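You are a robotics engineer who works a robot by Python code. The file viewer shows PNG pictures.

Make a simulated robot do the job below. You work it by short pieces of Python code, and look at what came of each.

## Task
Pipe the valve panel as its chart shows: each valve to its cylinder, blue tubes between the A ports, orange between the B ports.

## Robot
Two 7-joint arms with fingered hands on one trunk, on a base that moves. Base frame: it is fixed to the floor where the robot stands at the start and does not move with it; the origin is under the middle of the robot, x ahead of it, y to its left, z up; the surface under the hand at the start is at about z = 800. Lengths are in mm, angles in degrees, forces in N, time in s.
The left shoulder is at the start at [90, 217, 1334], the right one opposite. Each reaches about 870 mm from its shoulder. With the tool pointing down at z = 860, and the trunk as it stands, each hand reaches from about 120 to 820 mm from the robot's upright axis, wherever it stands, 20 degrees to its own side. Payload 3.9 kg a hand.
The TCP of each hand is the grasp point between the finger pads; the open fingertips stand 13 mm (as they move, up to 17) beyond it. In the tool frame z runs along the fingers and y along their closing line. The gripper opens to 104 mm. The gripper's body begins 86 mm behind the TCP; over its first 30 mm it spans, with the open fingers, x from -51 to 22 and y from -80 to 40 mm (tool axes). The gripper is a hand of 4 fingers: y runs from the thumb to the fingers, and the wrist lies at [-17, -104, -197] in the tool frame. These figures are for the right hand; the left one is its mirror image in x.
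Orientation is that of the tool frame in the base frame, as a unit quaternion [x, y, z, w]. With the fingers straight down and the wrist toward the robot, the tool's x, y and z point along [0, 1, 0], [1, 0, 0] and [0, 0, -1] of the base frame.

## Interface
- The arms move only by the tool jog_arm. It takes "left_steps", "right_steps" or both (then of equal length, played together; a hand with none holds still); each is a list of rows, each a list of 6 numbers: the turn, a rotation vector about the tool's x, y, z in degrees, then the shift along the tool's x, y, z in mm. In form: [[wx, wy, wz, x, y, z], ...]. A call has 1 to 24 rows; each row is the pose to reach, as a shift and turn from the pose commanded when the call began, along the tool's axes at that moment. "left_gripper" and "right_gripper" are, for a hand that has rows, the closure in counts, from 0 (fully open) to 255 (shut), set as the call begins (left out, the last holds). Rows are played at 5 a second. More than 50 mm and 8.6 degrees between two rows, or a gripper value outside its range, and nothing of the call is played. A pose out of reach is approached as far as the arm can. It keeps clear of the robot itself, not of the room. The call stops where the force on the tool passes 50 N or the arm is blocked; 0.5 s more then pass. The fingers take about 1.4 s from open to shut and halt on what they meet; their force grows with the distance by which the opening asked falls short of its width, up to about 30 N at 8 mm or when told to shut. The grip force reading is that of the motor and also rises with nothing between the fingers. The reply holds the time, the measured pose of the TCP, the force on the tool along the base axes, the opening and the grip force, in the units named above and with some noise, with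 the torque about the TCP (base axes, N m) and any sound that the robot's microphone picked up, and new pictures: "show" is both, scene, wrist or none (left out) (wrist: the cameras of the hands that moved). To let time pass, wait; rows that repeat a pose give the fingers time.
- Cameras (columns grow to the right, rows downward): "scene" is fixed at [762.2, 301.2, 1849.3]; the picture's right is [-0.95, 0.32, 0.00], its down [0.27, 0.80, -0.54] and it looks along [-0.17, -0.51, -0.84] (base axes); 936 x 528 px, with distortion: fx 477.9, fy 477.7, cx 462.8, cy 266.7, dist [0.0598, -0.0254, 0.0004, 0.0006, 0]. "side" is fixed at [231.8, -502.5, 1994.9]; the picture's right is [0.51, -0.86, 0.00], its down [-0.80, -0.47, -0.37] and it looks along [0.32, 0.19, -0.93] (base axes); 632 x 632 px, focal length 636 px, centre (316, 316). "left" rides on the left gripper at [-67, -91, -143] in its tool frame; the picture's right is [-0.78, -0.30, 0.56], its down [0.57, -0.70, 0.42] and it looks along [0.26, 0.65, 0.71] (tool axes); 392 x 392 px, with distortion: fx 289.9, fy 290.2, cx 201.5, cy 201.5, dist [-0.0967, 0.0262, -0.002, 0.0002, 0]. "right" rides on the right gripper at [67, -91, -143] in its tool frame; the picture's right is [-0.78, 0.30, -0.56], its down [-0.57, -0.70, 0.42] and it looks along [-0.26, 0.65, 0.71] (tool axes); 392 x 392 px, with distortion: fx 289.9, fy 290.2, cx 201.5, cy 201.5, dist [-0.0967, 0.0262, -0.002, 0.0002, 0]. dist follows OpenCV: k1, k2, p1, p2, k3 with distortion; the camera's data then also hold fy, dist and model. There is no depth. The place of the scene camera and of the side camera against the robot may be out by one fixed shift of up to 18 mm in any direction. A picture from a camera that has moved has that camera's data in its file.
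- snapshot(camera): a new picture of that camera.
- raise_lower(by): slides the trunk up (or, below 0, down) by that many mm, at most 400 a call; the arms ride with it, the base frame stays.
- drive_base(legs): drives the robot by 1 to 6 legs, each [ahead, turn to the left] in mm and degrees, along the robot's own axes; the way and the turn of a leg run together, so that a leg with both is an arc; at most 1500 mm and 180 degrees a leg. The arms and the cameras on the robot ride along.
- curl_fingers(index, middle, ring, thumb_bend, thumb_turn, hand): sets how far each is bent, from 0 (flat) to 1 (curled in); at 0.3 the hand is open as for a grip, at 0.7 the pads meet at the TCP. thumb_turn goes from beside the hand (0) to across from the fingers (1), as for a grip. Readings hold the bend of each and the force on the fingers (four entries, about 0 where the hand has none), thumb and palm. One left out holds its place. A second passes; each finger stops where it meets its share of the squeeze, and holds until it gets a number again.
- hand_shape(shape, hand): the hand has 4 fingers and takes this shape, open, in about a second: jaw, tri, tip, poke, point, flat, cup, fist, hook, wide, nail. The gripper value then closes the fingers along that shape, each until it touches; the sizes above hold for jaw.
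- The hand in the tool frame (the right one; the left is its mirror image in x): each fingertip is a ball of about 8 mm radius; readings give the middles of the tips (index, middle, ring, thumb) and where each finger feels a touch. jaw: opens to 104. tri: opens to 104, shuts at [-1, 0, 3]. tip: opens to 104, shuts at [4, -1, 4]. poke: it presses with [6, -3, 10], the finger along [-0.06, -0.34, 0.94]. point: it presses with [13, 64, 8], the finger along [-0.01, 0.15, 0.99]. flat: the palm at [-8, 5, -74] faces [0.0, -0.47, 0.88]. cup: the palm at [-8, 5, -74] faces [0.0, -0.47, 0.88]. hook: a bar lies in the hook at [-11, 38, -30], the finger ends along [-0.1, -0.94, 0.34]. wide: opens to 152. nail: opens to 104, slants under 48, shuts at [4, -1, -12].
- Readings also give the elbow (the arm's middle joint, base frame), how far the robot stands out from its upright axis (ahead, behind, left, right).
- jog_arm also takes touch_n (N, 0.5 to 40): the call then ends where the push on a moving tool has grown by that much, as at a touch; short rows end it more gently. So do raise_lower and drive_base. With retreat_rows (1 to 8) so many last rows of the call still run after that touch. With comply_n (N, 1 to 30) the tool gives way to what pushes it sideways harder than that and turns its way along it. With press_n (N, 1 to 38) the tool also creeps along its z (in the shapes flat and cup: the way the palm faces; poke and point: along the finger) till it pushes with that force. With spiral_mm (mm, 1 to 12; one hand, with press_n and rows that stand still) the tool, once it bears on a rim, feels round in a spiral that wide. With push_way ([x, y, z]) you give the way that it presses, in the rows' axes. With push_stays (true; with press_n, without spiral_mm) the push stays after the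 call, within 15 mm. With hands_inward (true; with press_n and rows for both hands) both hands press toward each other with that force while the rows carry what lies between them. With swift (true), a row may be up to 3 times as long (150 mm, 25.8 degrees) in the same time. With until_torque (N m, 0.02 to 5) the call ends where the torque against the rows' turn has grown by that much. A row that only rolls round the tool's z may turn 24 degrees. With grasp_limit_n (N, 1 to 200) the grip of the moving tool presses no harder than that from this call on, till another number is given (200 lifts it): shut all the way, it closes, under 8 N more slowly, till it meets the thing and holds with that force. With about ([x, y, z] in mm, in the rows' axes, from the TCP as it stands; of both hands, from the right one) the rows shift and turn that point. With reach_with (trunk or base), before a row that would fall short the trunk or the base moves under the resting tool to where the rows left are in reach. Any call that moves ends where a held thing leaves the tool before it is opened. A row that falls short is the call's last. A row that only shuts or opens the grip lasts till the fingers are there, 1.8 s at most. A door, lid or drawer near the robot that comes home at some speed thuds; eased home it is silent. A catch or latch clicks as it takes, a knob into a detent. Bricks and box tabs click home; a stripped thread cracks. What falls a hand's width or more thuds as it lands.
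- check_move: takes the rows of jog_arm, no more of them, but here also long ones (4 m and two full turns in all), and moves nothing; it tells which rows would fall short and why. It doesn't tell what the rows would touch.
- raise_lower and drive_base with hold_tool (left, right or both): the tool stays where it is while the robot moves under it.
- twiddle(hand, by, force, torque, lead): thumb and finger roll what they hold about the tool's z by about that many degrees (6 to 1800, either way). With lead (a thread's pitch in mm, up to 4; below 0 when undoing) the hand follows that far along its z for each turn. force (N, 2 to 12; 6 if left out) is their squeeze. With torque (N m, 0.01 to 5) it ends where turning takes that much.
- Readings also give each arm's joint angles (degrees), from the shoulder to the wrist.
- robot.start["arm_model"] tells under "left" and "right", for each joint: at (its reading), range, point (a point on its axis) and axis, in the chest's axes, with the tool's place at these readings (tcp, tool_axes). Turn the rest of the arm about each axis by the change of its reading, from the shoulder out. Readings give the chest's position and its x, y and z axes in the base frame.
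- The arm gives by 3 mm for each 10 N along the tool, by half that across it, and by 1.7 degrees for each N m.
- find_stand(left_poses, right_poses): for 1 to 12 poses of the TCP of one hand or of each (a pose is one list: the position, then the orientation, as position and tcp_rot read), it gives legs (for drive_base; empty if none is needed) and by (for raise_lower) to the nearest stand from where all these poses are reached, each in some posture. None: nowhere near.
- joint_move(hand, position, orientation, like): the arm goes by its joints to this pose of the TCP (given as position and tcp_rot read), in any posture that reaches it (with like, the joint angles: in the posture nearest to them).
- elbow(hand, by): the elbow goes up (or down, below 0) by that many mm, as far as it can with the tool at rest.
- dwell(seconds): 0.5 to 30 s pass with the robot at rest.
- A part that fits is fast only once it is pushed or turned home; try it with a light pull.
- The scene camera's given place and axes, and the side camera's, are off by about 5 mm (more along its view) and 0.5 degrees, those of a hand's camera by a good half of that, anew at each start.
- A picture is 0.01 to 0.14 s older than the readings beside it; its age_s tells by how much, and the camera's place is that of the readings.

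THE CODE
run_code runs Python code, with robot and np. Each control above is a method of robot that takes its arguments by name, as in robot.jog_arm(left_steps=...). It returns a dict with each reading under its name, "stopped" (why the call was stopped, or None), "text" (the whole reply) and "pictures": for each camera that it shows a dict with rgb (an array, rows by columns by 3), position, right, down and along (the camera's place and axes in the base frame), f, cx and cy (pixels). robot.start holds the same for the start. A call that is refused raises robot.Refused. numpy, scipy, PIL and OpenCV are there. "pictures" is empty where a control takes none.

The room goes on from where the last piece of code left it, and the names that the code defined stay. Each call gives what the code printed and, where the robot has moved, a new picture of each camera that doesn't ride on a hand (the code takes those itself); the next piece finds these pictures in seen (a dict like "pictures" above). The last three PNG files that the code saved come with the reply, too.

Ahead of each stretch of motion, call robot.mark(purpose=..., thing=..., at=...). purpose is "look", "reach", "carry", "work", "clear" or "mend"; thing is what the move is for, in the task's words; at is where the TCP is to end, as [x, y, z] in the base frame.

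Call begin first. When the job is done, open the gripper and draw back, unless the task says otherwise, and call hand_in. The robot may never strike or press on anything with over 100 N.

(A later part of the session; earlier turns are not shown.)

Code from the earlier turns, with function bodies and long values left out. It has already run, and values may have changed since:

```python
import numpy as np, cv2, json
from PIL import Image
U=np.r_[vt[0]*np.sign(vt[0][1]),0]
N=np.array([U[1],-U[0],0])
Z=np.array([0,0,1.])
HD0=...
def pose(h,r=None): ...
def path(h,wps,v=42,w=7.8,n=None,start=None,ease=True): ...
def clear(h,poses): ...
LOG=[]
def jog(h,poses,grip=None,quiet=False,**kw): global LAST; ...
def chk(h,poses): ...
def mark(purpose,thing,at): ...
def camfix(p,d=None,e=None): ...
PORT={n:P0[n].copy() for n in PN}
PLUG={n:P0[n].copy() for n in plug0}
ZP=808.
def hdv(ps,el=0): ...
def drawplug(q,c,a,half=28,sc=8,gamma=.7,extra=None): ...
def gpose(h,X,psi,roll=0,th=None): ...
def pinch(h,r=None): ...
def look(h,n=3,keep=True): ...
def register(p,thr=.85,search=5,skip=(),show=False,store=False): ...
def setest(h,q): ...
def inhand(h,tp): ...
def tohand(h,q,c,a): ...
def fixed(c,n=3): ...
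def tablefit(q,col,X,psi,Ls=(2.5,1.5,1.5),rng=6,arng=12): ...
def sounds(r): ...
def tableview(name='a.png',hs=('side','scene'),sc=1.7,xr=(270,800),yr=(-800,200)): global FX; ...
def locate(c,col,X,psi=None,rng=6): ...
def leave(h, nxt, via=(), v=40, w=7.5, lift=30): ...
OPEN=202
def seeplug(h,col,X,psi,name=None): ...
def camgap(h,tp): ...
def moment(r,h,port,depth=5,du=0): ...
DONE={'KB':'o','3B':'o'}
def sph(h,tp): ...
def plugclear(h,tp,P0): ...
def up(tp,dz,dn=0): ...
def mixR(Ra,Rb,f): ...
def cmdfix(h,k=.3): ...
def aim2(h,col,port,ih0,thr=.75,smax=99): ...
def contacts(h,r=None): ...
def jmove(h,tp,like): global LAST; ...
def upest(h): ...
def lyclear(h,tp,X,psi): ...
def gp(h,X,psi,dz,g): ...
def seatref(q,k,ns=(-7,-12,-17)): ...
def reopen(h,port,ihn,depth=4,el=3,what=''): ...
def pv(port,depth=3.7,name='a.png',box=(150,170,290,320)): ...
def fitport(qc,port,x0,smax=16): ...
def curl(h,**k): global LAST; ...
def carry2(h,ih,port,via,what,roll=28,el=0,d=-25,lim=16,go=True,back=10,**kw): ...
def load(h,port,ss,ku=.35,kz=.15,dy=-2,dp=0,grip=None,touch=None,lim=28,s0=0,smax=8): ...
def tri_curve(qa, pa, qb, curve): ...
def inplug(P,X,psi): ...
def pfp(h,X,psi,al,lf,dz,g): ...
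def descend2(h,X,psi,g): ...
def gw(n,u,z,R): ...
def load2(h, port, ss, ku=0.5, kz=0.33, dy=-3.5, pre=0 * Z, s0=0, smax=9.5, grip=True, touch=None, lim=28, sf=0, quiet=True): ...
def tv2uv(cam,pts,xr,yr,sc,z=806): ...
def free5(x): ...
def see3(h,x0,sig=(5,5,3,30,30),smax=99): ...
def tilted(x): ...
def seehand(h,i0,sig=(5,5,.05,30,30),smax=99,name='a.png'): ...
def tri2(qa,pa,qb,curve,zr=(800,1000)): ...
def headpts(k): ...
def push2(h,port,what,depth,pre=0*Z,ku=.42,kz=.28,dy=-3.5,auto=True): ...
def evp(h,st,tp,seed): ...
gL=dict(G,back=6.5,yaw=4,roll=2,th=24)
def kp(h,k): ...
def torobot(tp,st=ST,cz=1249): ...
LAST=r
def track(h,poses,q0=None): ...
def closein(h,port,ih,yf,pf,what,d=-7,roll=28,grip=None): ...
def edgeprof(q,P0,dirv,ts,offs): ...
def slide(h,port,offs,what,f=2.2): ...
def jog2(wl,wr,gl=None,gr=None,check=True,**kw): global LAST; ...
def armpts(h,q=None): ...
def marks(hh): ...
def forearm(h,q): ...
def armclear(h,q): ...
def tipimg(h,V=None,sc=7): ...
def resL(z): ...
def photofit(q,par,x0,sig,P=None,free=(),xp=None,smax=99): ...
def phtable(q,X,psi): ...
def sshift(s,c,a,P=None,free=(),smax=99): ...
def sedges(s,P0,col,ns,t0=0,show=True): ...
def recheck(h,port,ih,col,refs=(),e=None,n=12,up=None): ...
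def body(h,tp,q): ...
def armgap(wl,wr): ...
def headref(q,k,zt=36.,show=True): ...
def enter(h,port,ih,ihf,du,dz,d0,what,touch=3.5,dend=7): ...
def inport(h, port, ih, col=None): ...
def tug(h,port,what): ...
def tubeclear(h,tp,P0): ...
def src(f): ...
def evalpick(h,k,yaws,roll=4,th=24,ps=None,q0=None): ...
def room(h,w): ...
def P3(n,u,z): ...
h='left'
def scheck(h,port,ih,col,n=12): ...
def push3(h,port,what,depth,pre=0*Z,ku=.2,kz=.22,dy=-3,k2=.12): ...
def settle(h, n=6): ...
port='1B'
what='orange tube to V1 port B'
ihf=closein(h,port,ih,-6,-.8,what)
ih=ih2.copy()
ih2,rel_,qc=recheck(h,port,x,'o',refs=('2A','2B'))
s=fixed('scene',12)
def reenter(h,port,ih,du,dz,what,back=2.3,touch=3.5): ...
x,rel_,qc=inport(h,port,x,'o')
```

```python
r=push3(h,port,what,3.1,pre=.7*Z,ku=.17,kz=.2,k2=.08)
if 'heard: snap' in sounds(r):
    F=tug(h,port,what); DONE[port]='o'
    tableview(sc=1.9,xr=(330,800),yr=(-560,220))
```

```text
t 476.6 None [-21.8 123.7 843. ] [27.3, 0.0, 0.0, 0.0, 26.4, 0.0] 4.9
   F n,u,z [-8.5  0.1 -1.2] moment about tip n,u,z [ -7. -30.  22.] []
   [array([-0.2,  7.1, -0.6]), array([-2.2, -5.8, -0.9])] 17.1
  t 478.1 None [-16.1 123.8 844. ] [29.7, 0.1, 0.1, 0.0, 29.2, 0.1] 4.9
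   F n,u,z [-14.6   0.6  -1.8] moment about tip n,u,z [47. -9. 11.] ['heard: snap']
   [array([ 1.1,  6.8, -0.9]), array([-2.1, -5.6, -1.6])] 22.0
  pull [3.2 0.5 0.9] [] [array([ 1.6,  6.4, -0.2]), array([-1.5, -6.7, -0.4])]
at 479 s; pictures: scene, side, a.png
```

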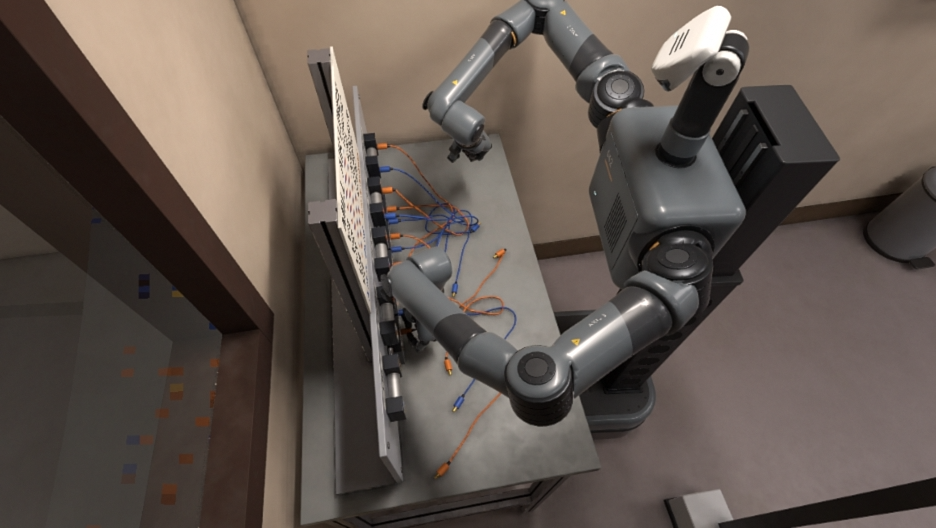

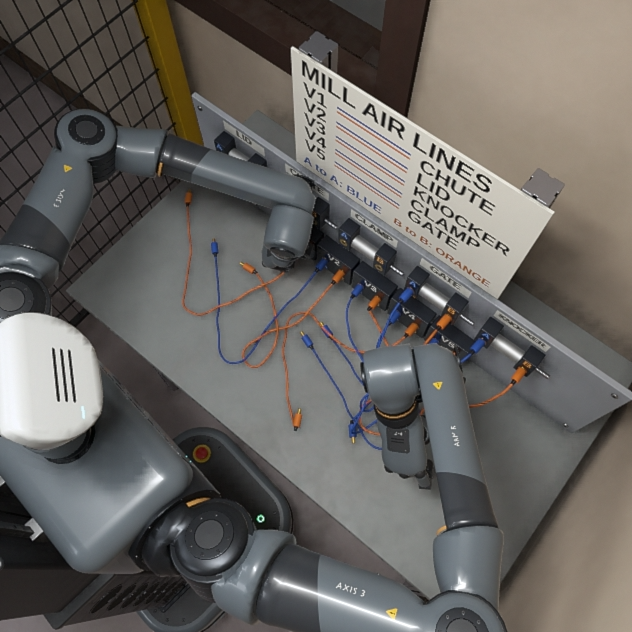

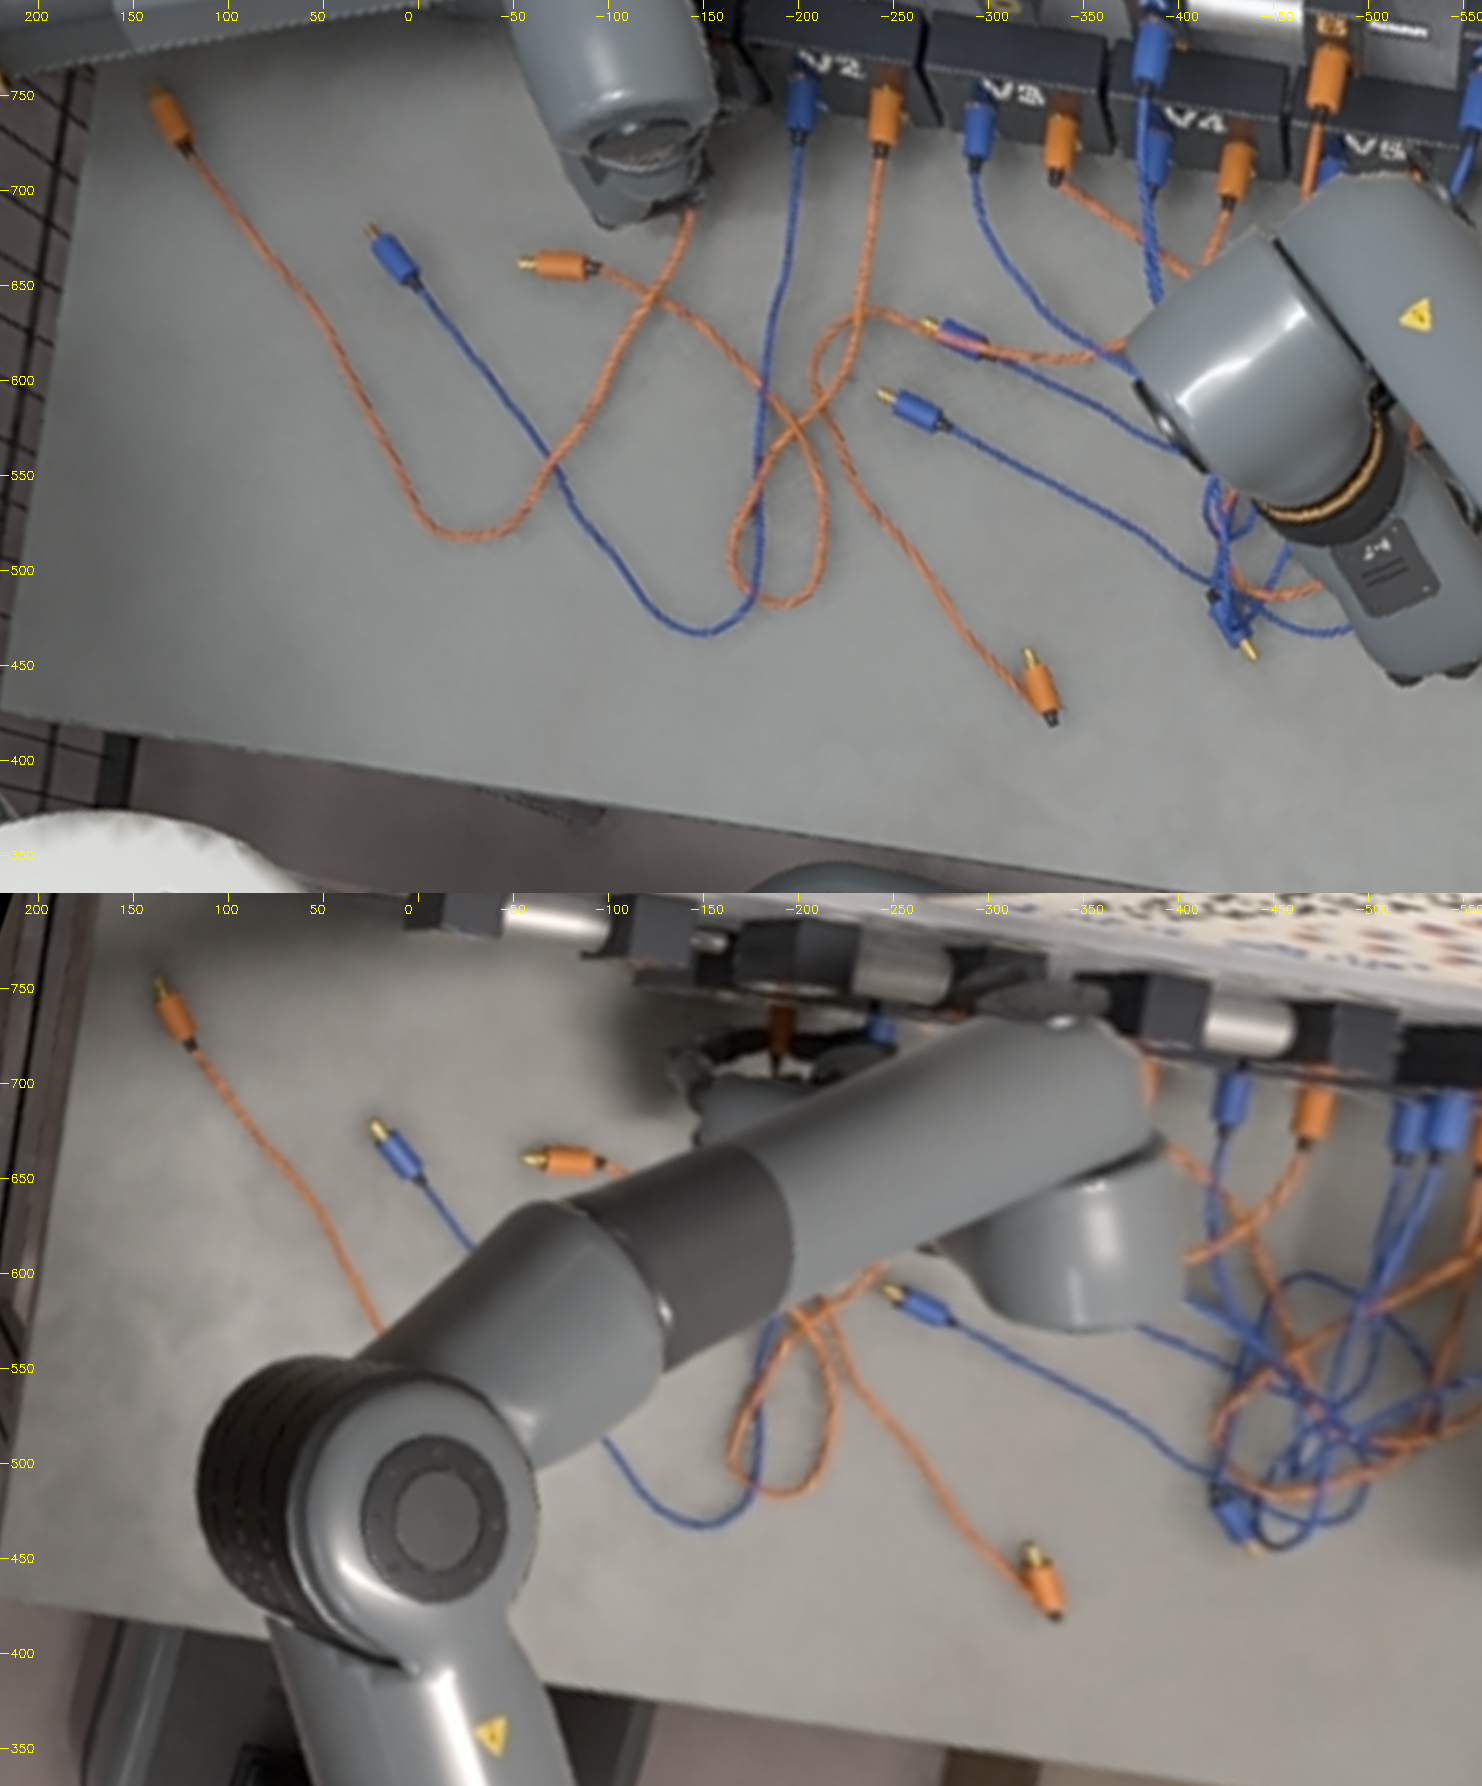

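```python
for k,col,X0,ps in(('B1a','b',(662,11),39),('O2a','o',(659,-77),87),('O1a','o',(734,130),28)):
    print(k); out=[locate(c,col,np.r_[X0,ZP],ps) for c in('side','scene')]
    PLUG[k]=np.mean([o[0] for o in out],0); HD0[k]=np.mean([o[1] for o in out])
IDX={'left':np.array([-8.6,18,-12.4]),'right':np.array([9.,18.4,-12.5])}
def fpose(h,Xc,hd,roll=20,th=18):
    R=gpose(h,np.zeros(3),hd,roll,th)[1]; return np.array(Xc)-R@IDX[h],R
def lowest(h,tp,n=5):
    P,rad=sph(h,tp); d=P[:,2]-801.4-rad; return [(int(i),round(float(d[i]),1)) for i in np.argsort(d)[:n]]
C=PLUG['O2a']; a0=HD0['O2a']; Pv=C-12*hdv(a0)
def arcpt(ph,z=812.4,r=28): return np.r_[(Pv+r*hdv(ph)+11*hdv(ph+90))[:2],z]
st=fpose(h,arcpt(a0+14,814.5),-10)
w=leave(h,[st],via=[(P3(-82,175,866),mixR(pose(h)[1],st[1],.5)),up(st,20)],v=36); room(h,w); chk(h,w); print(len(w),lowest(h,st),[lyclear(h,x_,C,a0)[0] for x_ in w[-4:]],[lyclear(h,x_,PLUG['B1a'],HD0['B1a'])[0] for x_ in w[-4:]])
sw=[fpose(h,arcpt(ph),-10) for ph in np.linspace(a0+4,18,6)]; room(h,w+sw); print([plugclear(h,x_,PORT['1B'])[0] for x_ in sw],lowest(h,sw[-1]))
```

```text
B1a
  plug [662.12  10.97  40.38] pan [-105.  294.] [35]
  plug [662.24  10.95  38.06] pan [-105.  294.] [45]
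O2a
  plug [658.65 -77.08  85.75] pan [-95. 207.] [45]
  plug [659.   -77.02  88.11] pan [-95. 207.] [37]
O1a
  plug [734.87 127.96  27.36] pan [-51. 421.] [34]
  plug [734.74 128.13  28.6 ] pan [-51. 421.] [45]
  arm [17, 18, 26, 42, 55, 73, 79, 80, 73, 70] hand [2, 3, 9, 24, 41, 54, 61, 63, 61, 61] margin 28.0 err 0.0
check: every row is in reach
left fingertips at the last pose, as now bent (base frame): [[640.0, -73.0, 819.0], [611.0, -70.0, 860.0], [591.0, -71.0, 863.0], [633.0, -92.0, 826.0]] ('table', (np.float64(5.0), 9, 0), 'panel', (np.float64(2.3), 0, 5))
10 [(0, 4.6), (1, 6.1), (10, 13.9), (8, 14.0), (4, 17.8)] [41.3, 26.6, 9.9, 3.6] [82.5, 57.5, 37.6, 29.7]
  arm [17, 18, 26, 42, 55, 73, 79, 80, 73, 70, 66, 59, 53, 46, 39, 33] hand [2, 3, 9, 24, 41, 54, 61, 63, 61, 61, 57, 50, 42, 34, 27, 21] margin 28.0 err 0.0
[np.float64(72.5), np.float64(67.8), np.float64(62.0), np.float64(55.3), np.float64(48.1), np.float64(40.5)] [(0, 2.5), (1, 4.0), (10, 11.8), (8, 11.9), (4, 15.7)]
at 479 s; pictures: scene, side
```

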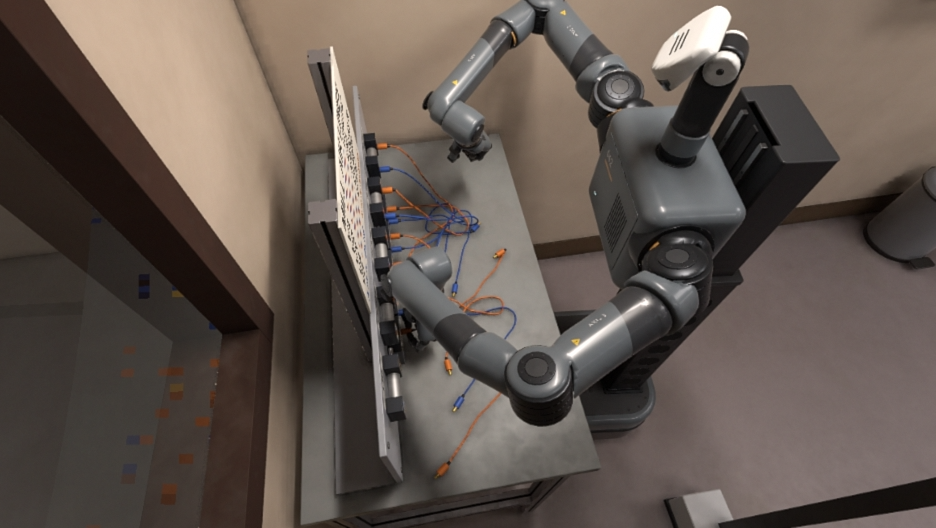

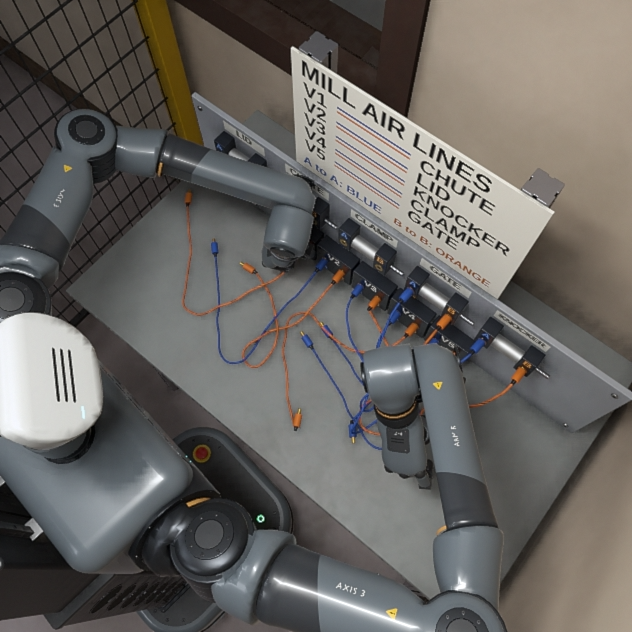

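```python
cmdfix(h); mark('reach','orange tube plug for LID port B',st[0]); r=jog(h,w,grip=OPEN)
q,X,psi=seeplug(h,'o',C,a0); p,R=pose(h); print('index at',(p+R@np.array(LAST['left_fingertips'][0])).round(1),'wanted',arcpt(a0+14,814.5).round(1))
Image.fromarray(np.hstack([drawplug(q,X,hdv(psi),half=45,sc=6,gamma=.55),cv2.resize(q['rgb'],(540,540))])).save('a.png')
```

```text
t=481.5 stop=None left pos=[634.4 -85.9 809.6] pan=[-117.6  194.4  809.6] F=[-1.0, 0.6, -0.3] T=[-0.01, -0.01, -0.01] w=22.0 gf=0.1 ff=[0.0, 0.1, 0.0, 0.0, 0.0, 0.1]
   tips [-8.8, 18.1, -12.0] [0.3, -18.7, -12.2] q [72.5, 66.9, -90.6, 114.6, -111.5, 81.1, 2.3] chest z 1161.6
   extra {"left joints allow a turn about the tool's z of": [70.0, -320.0]}
  no rings
  plug [658.8  -79.    85.91] pan [-94. 205.] [39]
index at [639.7 -64.2 814.6] wanted [642.1 -63.6 814.5]
at 481 s; pictures: scene, side, a.png
```

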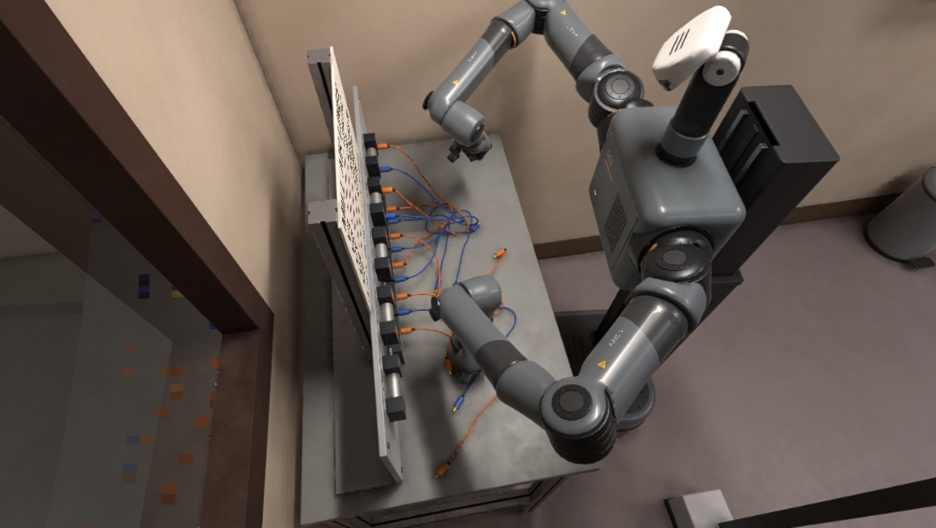

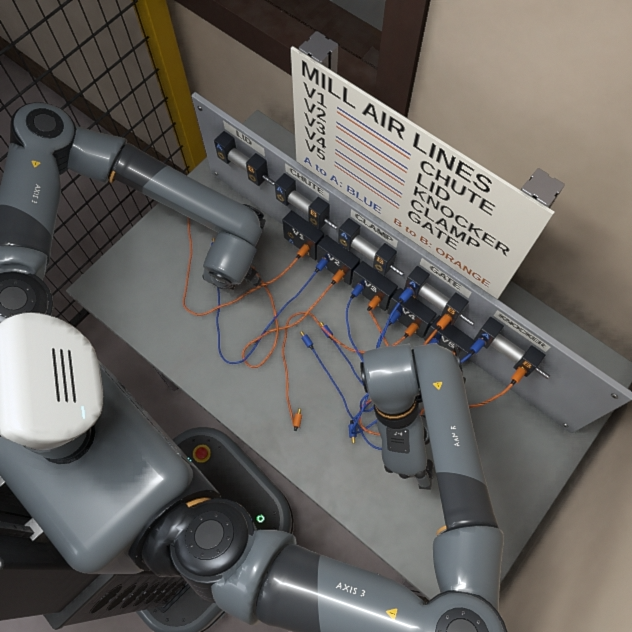

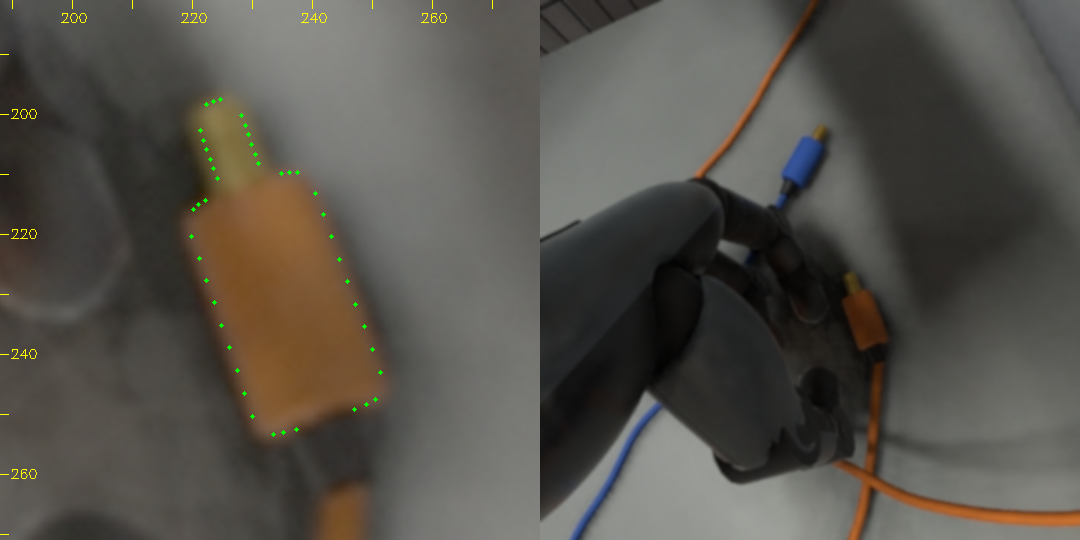

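```python
C,a0=X,psi; Pv=C-12*hdv(a0)
sw=[fpose(h,arcpt(ph,z,31),-10) for ph,z in zip(np.linspace(a0+5,19,7),[813,812.2,812,812,812,812,812])]
g=dict(gL,yaw=-8,roll=4,side=-1,th=24,back=5.5)
Xp=Pv+12*hdv(20)+[0,0,0]; hv=gp(h,Xp,20,18,g)
e1=(sw[-1][0]+4*hdv(110)+3*Z,sw[-1][1])
w2=sw+[e1]+path(h,[up(hv,1),hv],start=e1,v=12,w=7); room(h,w2); c=chk(h,w2); print(len(w2))
if c['text'].startswith('every') and min(armclear(h,t[5:])[0] for t in track(h,w2))>5:
    mark('work','turn the orange plug for LID port B toward the panel',sw[-1][0]); r=jog(h,w2)
    V=look(h,2); q=register(V,thr=.85); setest(h,q); X,psi=tablefit(q,'o',Xp,20,rng=12,arng=36); X,psi=phtable(q,X,psi)
    Image.fromarray(np.hstack([drawplug(q,X,hdv(psi),half=45,sc=6,gamma=.55),cv2.resize(q['rgb'],(540,540))])).save('a.png')
```

```text
arm [66, 61, 54, 48, 42, 36, 31, 34, 35, 35, 33, 27, 22, 20] hand [57, 51, 44, 37, 30, 24, 19, 21, 24, 27, 28, 28, 26, 25] margin 14.0 err 0.0
check: every row is in reach
left fingertips at the last pose, as now bent (base frame): [[661.0, -69.0, 826.0], [640.0, -98.0, 853.0], [623.0, -110.0, 853.0], [669.0, -107.0, 828.0]] ('table', (np.float64(2.5), 2, 0), 'panel', (np.float64(19.1), 6, 19))
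14
t=484.7 stop=None left pos=[665.6 -89.3 815.5] pan=[-86.2 195.7 815.5] F=[0.6, -0.6, 0.2] T=[0.03, 0.0, 0.02] w=22.0 gf=0.0 ff=[0.1, 0.1, 0.1, 0.0, 0.1, 0.1]
   tips [-8.8, 18.1, -12.0] [0.3, -18.7, -12.2] q [76.5, 48.7, -92.7, 95.0, -106.0, 100.4, 21.5] chest z 1158.8
   extra {"left joints allow a turn about the tool's z of": [130.0, -160.0]}
  reg ['1A'] shift [ 0.47  1.57  0.2   0.   -0.01  0.  ] res [0.]
  plug [681.82 -88.71  47.59] pan [-70. 199.] [36]
  photo [682.02 -88.84  46.27] 2.8
at 485 s; pictures: scene, side, a.png
```

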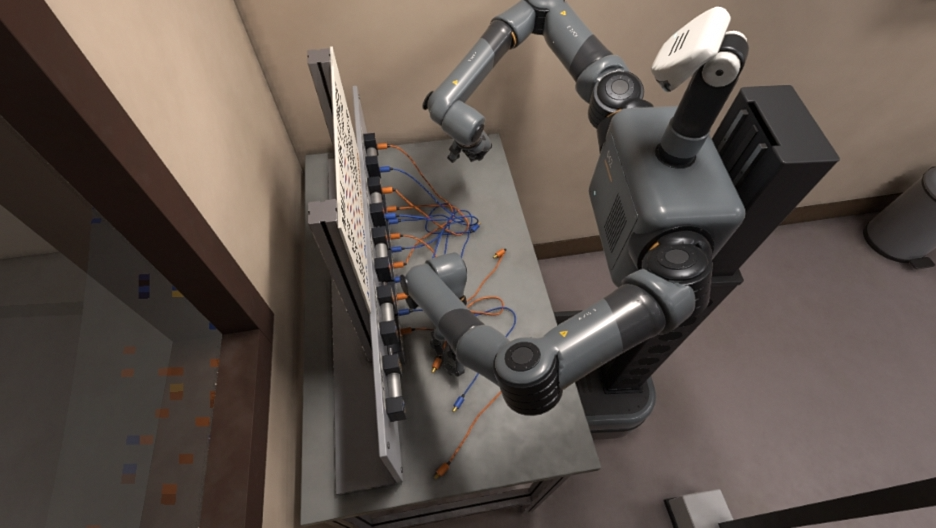

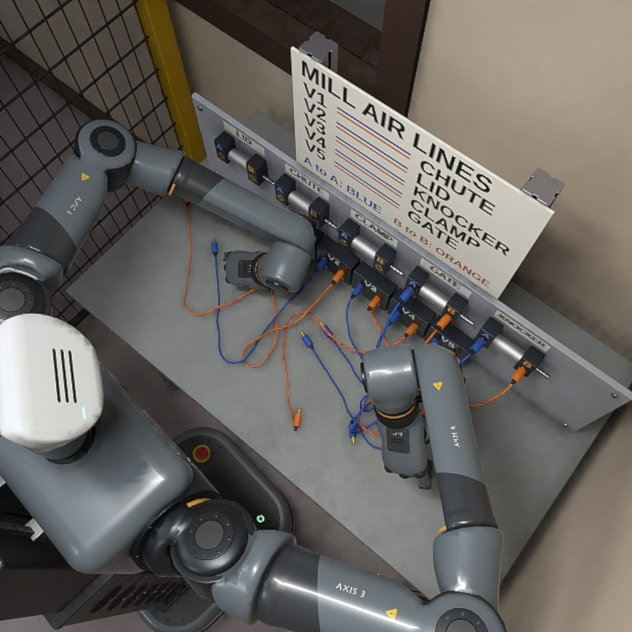

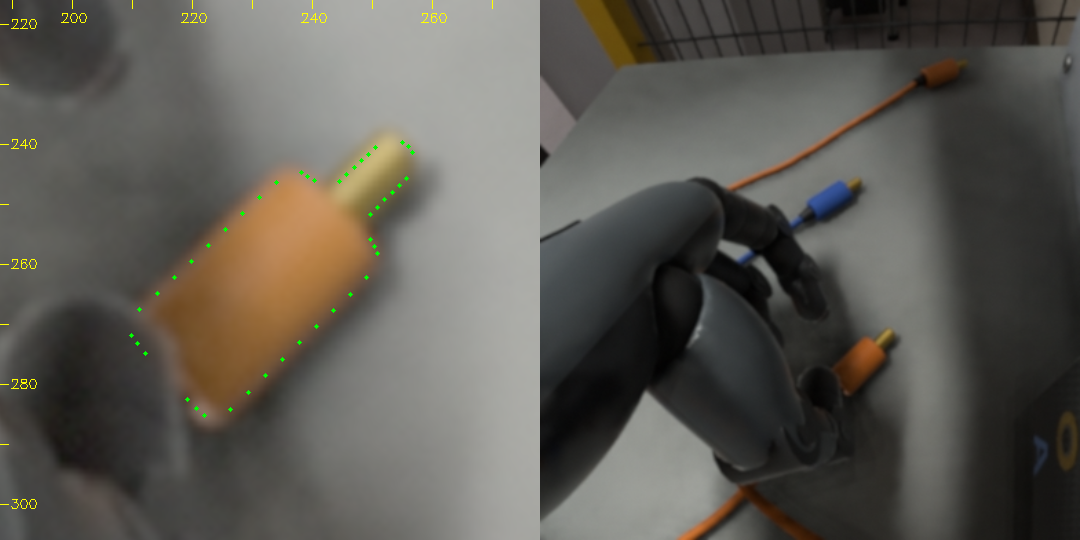

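```python
psi=47.; PLUG['O2a']=X.copy(); HD0['O2a']=psi
for hd in(12,14,16,18,20):
    g=dict(gL,yaw=hd-psi,roll=3,side=-.3,th=25.5,back=4); tg=gp(h,X,psi,0,g); t=track(h,path(h,[tg]))[-1]
    print(hd,'arm',armclear(h,t[5:]),'hand',clear(h,[tg])[3],'cam',camgap(h,tg)[1::2],'margin',t[3].round(),plugclear(h,tg,PORT['1B']),lowest(h,tg,4))
print([ (r['t'],r['left_gripper_width'],r['left_bend']) for r in LOG[-2:]])
```

```text
12 arm (8, 'heads') hand (np.float64(13.2), 0, 19) cam (np.float64(-12.9), np.float64(960.0), 'u') margin 15.0 (np.float64(21.5), 6) [(0, -2.2), (4, 0.1), (10, 1.4), (1, 2.4)]
14 arm (4, 'heads') hand (np.float64(10.8), 0, 19) cam (np.float64(-10.1), np.float64(960.0), 'u') margin 15.0 (np.float64(20.0), 6) [(0, -2.2), (4, 0.1), (10, 1.4), (1, 2.4)]
16 arm (0, 'heads') hand (np.float64(8.4), 0, 19) cam (np.float64(-7.4), np.float64(960.0), 'u') margin 15.0 (np.float64(18.5), 6) [(0, -2.2), (4, 0.1), (10, 1.4), (1, 2.4)]
18 arm (-4, 'heads') hand (np.float64(6.1), 0, 19) cam (np.float64(-4.8), np.float64(960.0), 'u') margin 14.0 (np.float64(17.1), 6) [(0, -2.2), (4, 0.1), (10, 1.4), (1, 2.4)]
20 arm (-8, 'heads') hand (np.float64(3.8), 0, 19) cam (np.float64(-2.3), np.float64(960.0), 'u') margin 14.0 (np.float64(15.8), 6) [(0, -2.2), (4, 0.1), (10, 1.4), (1, 2.4)]
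[(481.5, 22.0, [0.72, 0.93, 0.95, 0.5, 1.0]), (484.7, 22.0, [0.72, 0.93, 0.95, 0.5, 1.0])]
at 485 s; pictures: none, as the robot has not moved
```

```python
g=dict(gL,yaw=12-psi,roll=3,side=-.2,th=25.5,back=4); p,R=pose(h); t16=gp(h,X,psi,16,g)
w=[((p+t16[0])/2+1*Z,mixR(R,t16[1],.5)),t16]+[gp(h,X,psi,dz,g) for dz in(12,8,4.5,2.3,.6,-1,-2.6,-4.2)]
mark('reach','orange tube plug for LID port B',gp(h,X,psi,0,g)[0]); r=jog(h,w,grip=190,touch_n=3)
print('pinch height',round(pinch(h)[2]-ZP,1),r.get('left_touch'))
V=look(h,2); q=register(V,thr=.85); setest(h,q); X,psi=tablefit(q,'o',X,psi,rng=4.5,arng=12); print(tohand(h,q,X,hdv(psi)).round(1),pinch(h)[2]-ZP)
Image.fromarray(np.hstack([drawplug(q,X,hdv(psi),half=45,sc=6,gamma=.55),cv2.resize(q['rgb'],(540,540))])).save('a.png')
```

```text
t=487.2 stop=stopped in row 9 (left hand): the force on the tool changed by as much as was asked; the commanded pose now lies on the row's line, as far along as the tool got left pos=[681.6 -93.5 795.5] pan=[-69.7 194.  795.5] F=[-0.4, 0.0, 0.7] T=[0.03, 0.01, -0.02] w=26.6 gf=0.0 ff=[1.4, 0.1, 0.0, 0.0, 0.0, 0.0]
   tips [-9.2, 19.7, -12.0] [0.2, -22.3, -12.8] q [75.7, 45.2, -93.7, 89.7, -108.1, 99.5, 21.1] chest z 1158.8
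   extra {'left_touch': [[-4.4, 24.0, -5.6], None, None, None], "left joints allow a turn about the tool's z of": [130.0, -160.0], 'stopped in row 9 (left hand)': "the force on the tool changed by as much as was asked; the commanded pose now lies on the row's line, as far along as the tool got"}
pinch height 0.3 [[-4.4, 24.0, -5.6], None, None, None]
  reg ['1A'] shift [ 0.38  1.14  0.22  0.   -0.    0.  ] res [0.]
  plug [682.27 -88.98  47.57] pan [-70. 199.] [29]
[ 1.7  3.5 -0.8 35.3  1.5] 1.0140503342554439
at 487 s; pictures: scene, side, a.png
```

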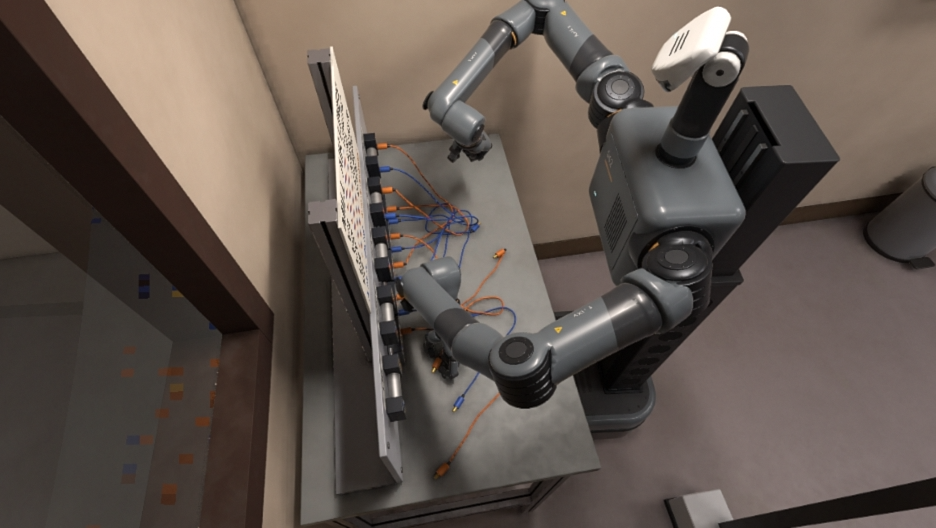

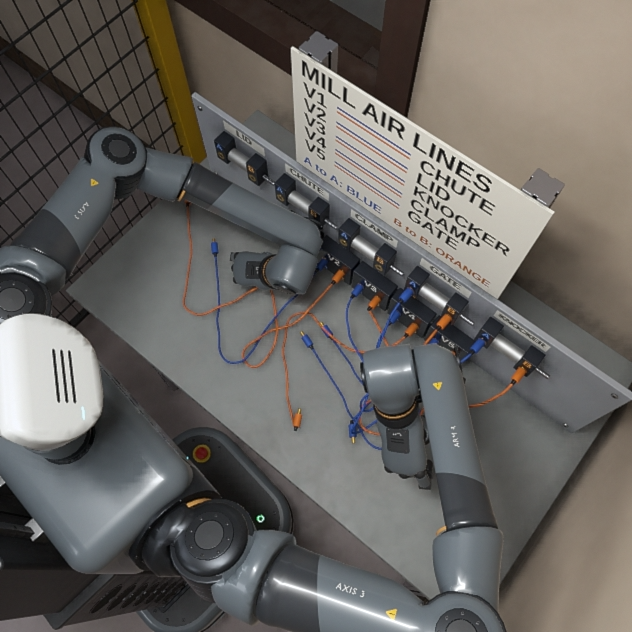

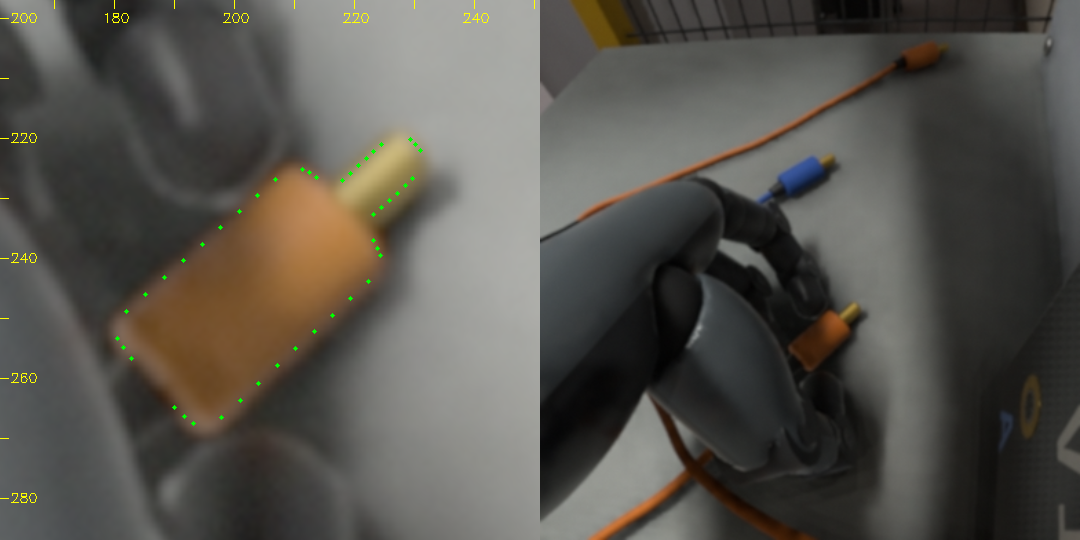

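```python
p,R=pose(h); LAST[h+'_position']=p.copy(); dn=(R.T@(-Z)).round(3).tolist()
r=jog(h,[(p-1.8*hdv(20),R)]*4,grip=255,grasp_limit_n=16,press_n=5.5,push_way=dn)
V=look(h,2); q=camfix(V); q['tp']=V['tcp']; setest(h,q)
X,psi=tablefit(q,'o',X,12,rng=6,arng=24); ih=tohand(h,q,X,hdv(psi)); print('  gripped',ih.round(2),contacts(h))
x,pf,P,rms=photofit(q,inhand(h,q['tp']),ih,[5,5,.05,30,.5]); print(x.round(2),rms)
Image.fromarray(np.hstack([drawplug(q,X,hdv(psi),half=45,sc=6,gamma=.55),cv2.resize(q['rgb'],(540,540))])).save('a.png')
```

```text
t=488.5 stop=None left pos=[678.5 -93.3 793.4] pan=[-72.8 193.8 793.4] F=[-0.3, 0.6, 2.4] T=[-0.01, 0.04, 0.04] w=12.2 gf=15.7 ff=[11.6, 0.0, 0.0, 0.1, 9.7, 0.0]
   tips [-7.7, 8.2, -14.7] [-0.1, -13.5, -16.0] q [75.5, 45.0, -93.8, 89.8, -108.2, 99.4, 21.5] chest z 1158.8
   extra {'left_mean force': [0.15, 0.58, 2.12], 'left_touch': [[-5.9, 4.5, -10.5], None, None, [-1.0, -8.1, -13.6]], 'right_mean force': [0.06, -0.18, -0.02], "left joints allow a turn about the tool's z of": [130.0, -170.0]}
  plug [683.81 -93.79   7.93] pan [-68. 194.] [26]
  gripped [ 4.98 -0.93  1.23 -4.31 -0.58] [array([ 0.5,  6.7, -1.4]), array([-2.5, -6.8,  0.2])]
[ 5.57 -1.59  1.24 -5.    0.77] 3.114497072250714
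at 489 s; pictures: scene, side, a.png
```

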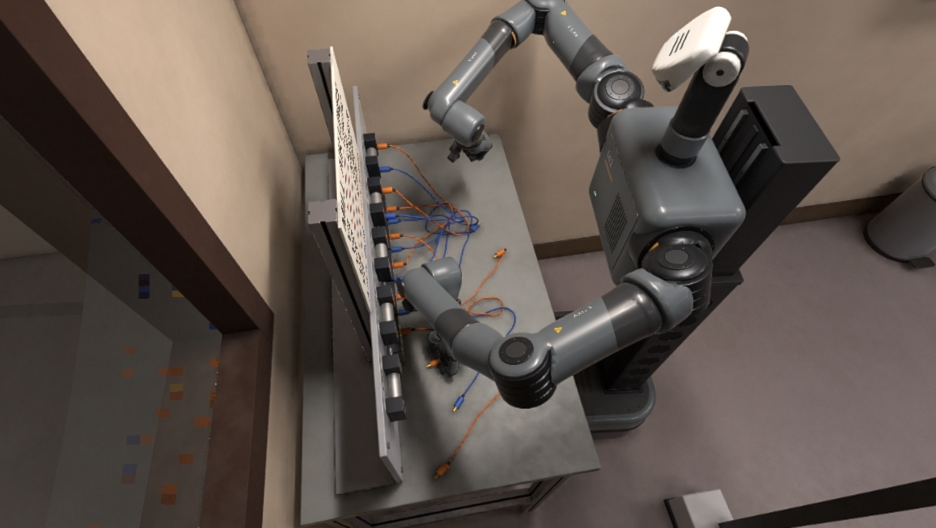

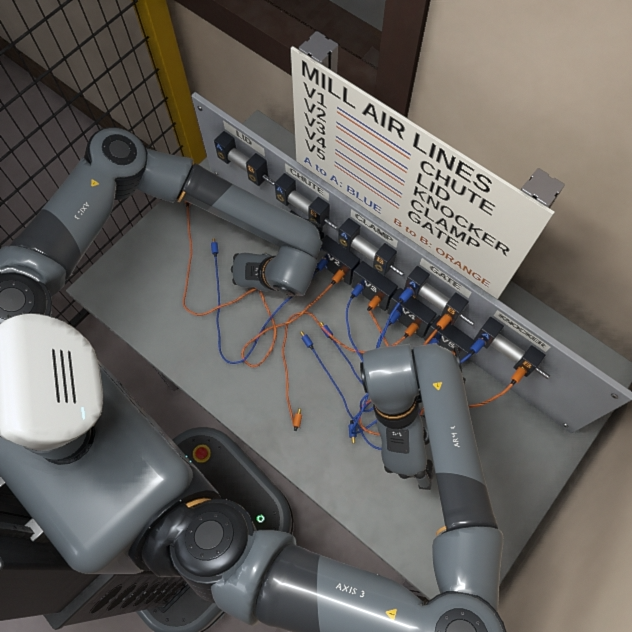

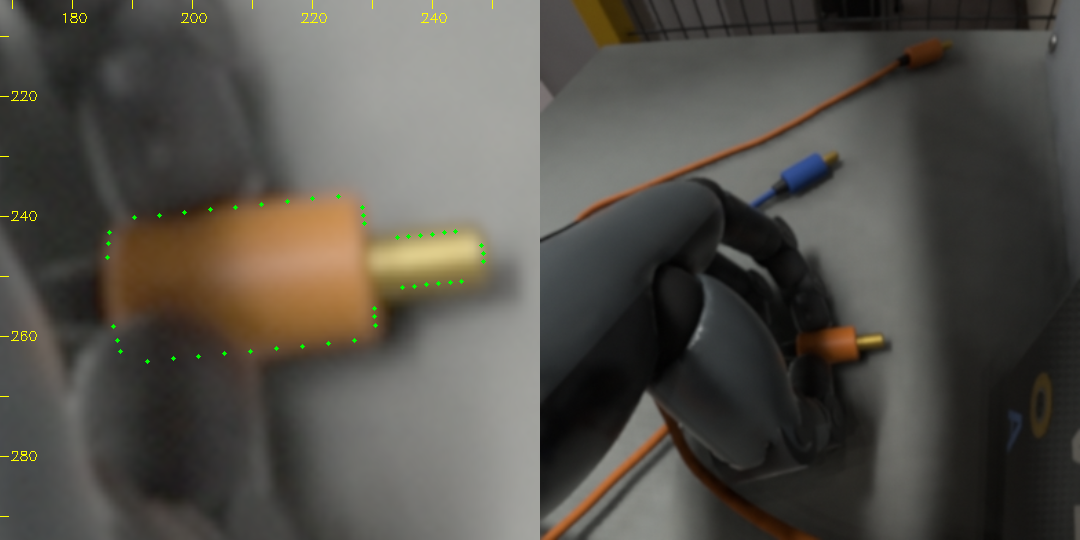

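```python
port='LB'; what='orange tube of V2 to LID port B'
ih=(x+ih)/2; ih[2]=-1.1; ih[1]=-.8; ih[3]=-6; ih[4]=0
via=[(P3(-88,205,850),.3),(P3(-88,240,925),.75)]
w=carry2(h,ih,port,via,what,d=-35,back=0,v=32,w=7,go=False); room(h,w); print([camgap(h,x_)[1] for x_ in w])
if min(armclear(h,t[5:])[0] for t in track(h,w))>5:
    r=carry2(h,ih,port,via,what,d=-35,back=0,v=32,w=7)
    print(contacts(h)); ih[2]=.75*upest(h)-.5-.3
    q,ih2,im=aim2(h,'o',port,ih,thr=.7); Image.fromarray(im).save('b.png'); scheck(h,port,ih2,'o')
```

```text
10
check: every row is in reach
left fingertips at the last pose, as now bent (base frame): [[698.0, -18.0, 971.0], [669.0, -19.0, 1005.0], [649.0, -25.0, 1009.0], [693.0, -40.0, 982.0]] ('table', (np.float64(0.8), 0, 0), 'panel', (np.float64(13.1), 0, 19))
  arm [8, 8, 18, 44, 72, 87, 92, 93, 98, 103] hand [13, 13, 22, 42, 62, 71, 72, 65, 54, 49] margin 14.0 err 0.0
[np.float64(-12.7), np.float64(-12.7), np.float64(-22.4), np.float64(-36.0), np.float64(-40.4), np.float64(-43.6), np.float64(-45.1), np.float64(-38.0), np.float64(-27.5), np.float64(-21.7)]
10
check: every row is in reach
left fingertips at the last pose, as now bent (base frame): [[698.0, -18.0, 971.0], [669.0, -19.0, 1005.0], [649.0, -25.0, 1009.0], [693.0, -40.0, 982.0]] ('table', (np.float64(0.8), 0, 0), 'panel', (np.float64(13.1), 0, 19))
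t=491.1 stop=None left pos=[697.6 -32.1 962.1] pan=[-63.3 257.2 962.1] F=[-1.1, 0.4, 0.7] T=[-0.02, -0.02, 0.04] w=7.7 gf=7.4 ff=[6.7, 0.0, 0.0, 0.0, 6.7, 0.0]
   tips [-7.6, 7.5, -11.8] [-0.2, -15.1, -14.3] q [79.5, 89.1, -78.7, 116.1, -94.5, 84.2, -10.1] chest z 1158.8
   extra {'left_touch': [[-7.0, 3.0, -11.7], None, None, [-2.1, -8.9, -12.7]], "left joints allow a turn about the tool's z of": [110.0, -180.0]}
[array([1.3, 5.4, 0.2]), array([-1. , -7.3, -0.2])]
  reg ['LB', '1A'] shift [ 0.14  0.74  1.95  0.01  0.02 -0.01] res [0.1 0.2]
  edge [ 6.6 -0.8 -0.8 -0.2 -0.6] photo [ 7.1  -1.43 -0.81  2.41 -0.78] rms 1.8 
  tip rel port [-34.7    5.06  -1.55] axis [ 6.9 -4.2]
[-34.7    5.06  -1.55] zf -0.39 apparent tip 5.67 slope 0.149 expected pin 5.0 body 3.52 upper edge -3.4
 pin [(4.4, 34), (4.4, 41), (4.3, 41), (3.7, 41)]
 body [(2.6, 37), (2.7, 37), (2.8, 36), (2.9, 35), (2.9, 35)]
   edges [-3.2  10.49] centre 3.64 width 13.7 levels [127.   8. 125.]
at 491 s; pictures: scene, side, b.png, a.png
```

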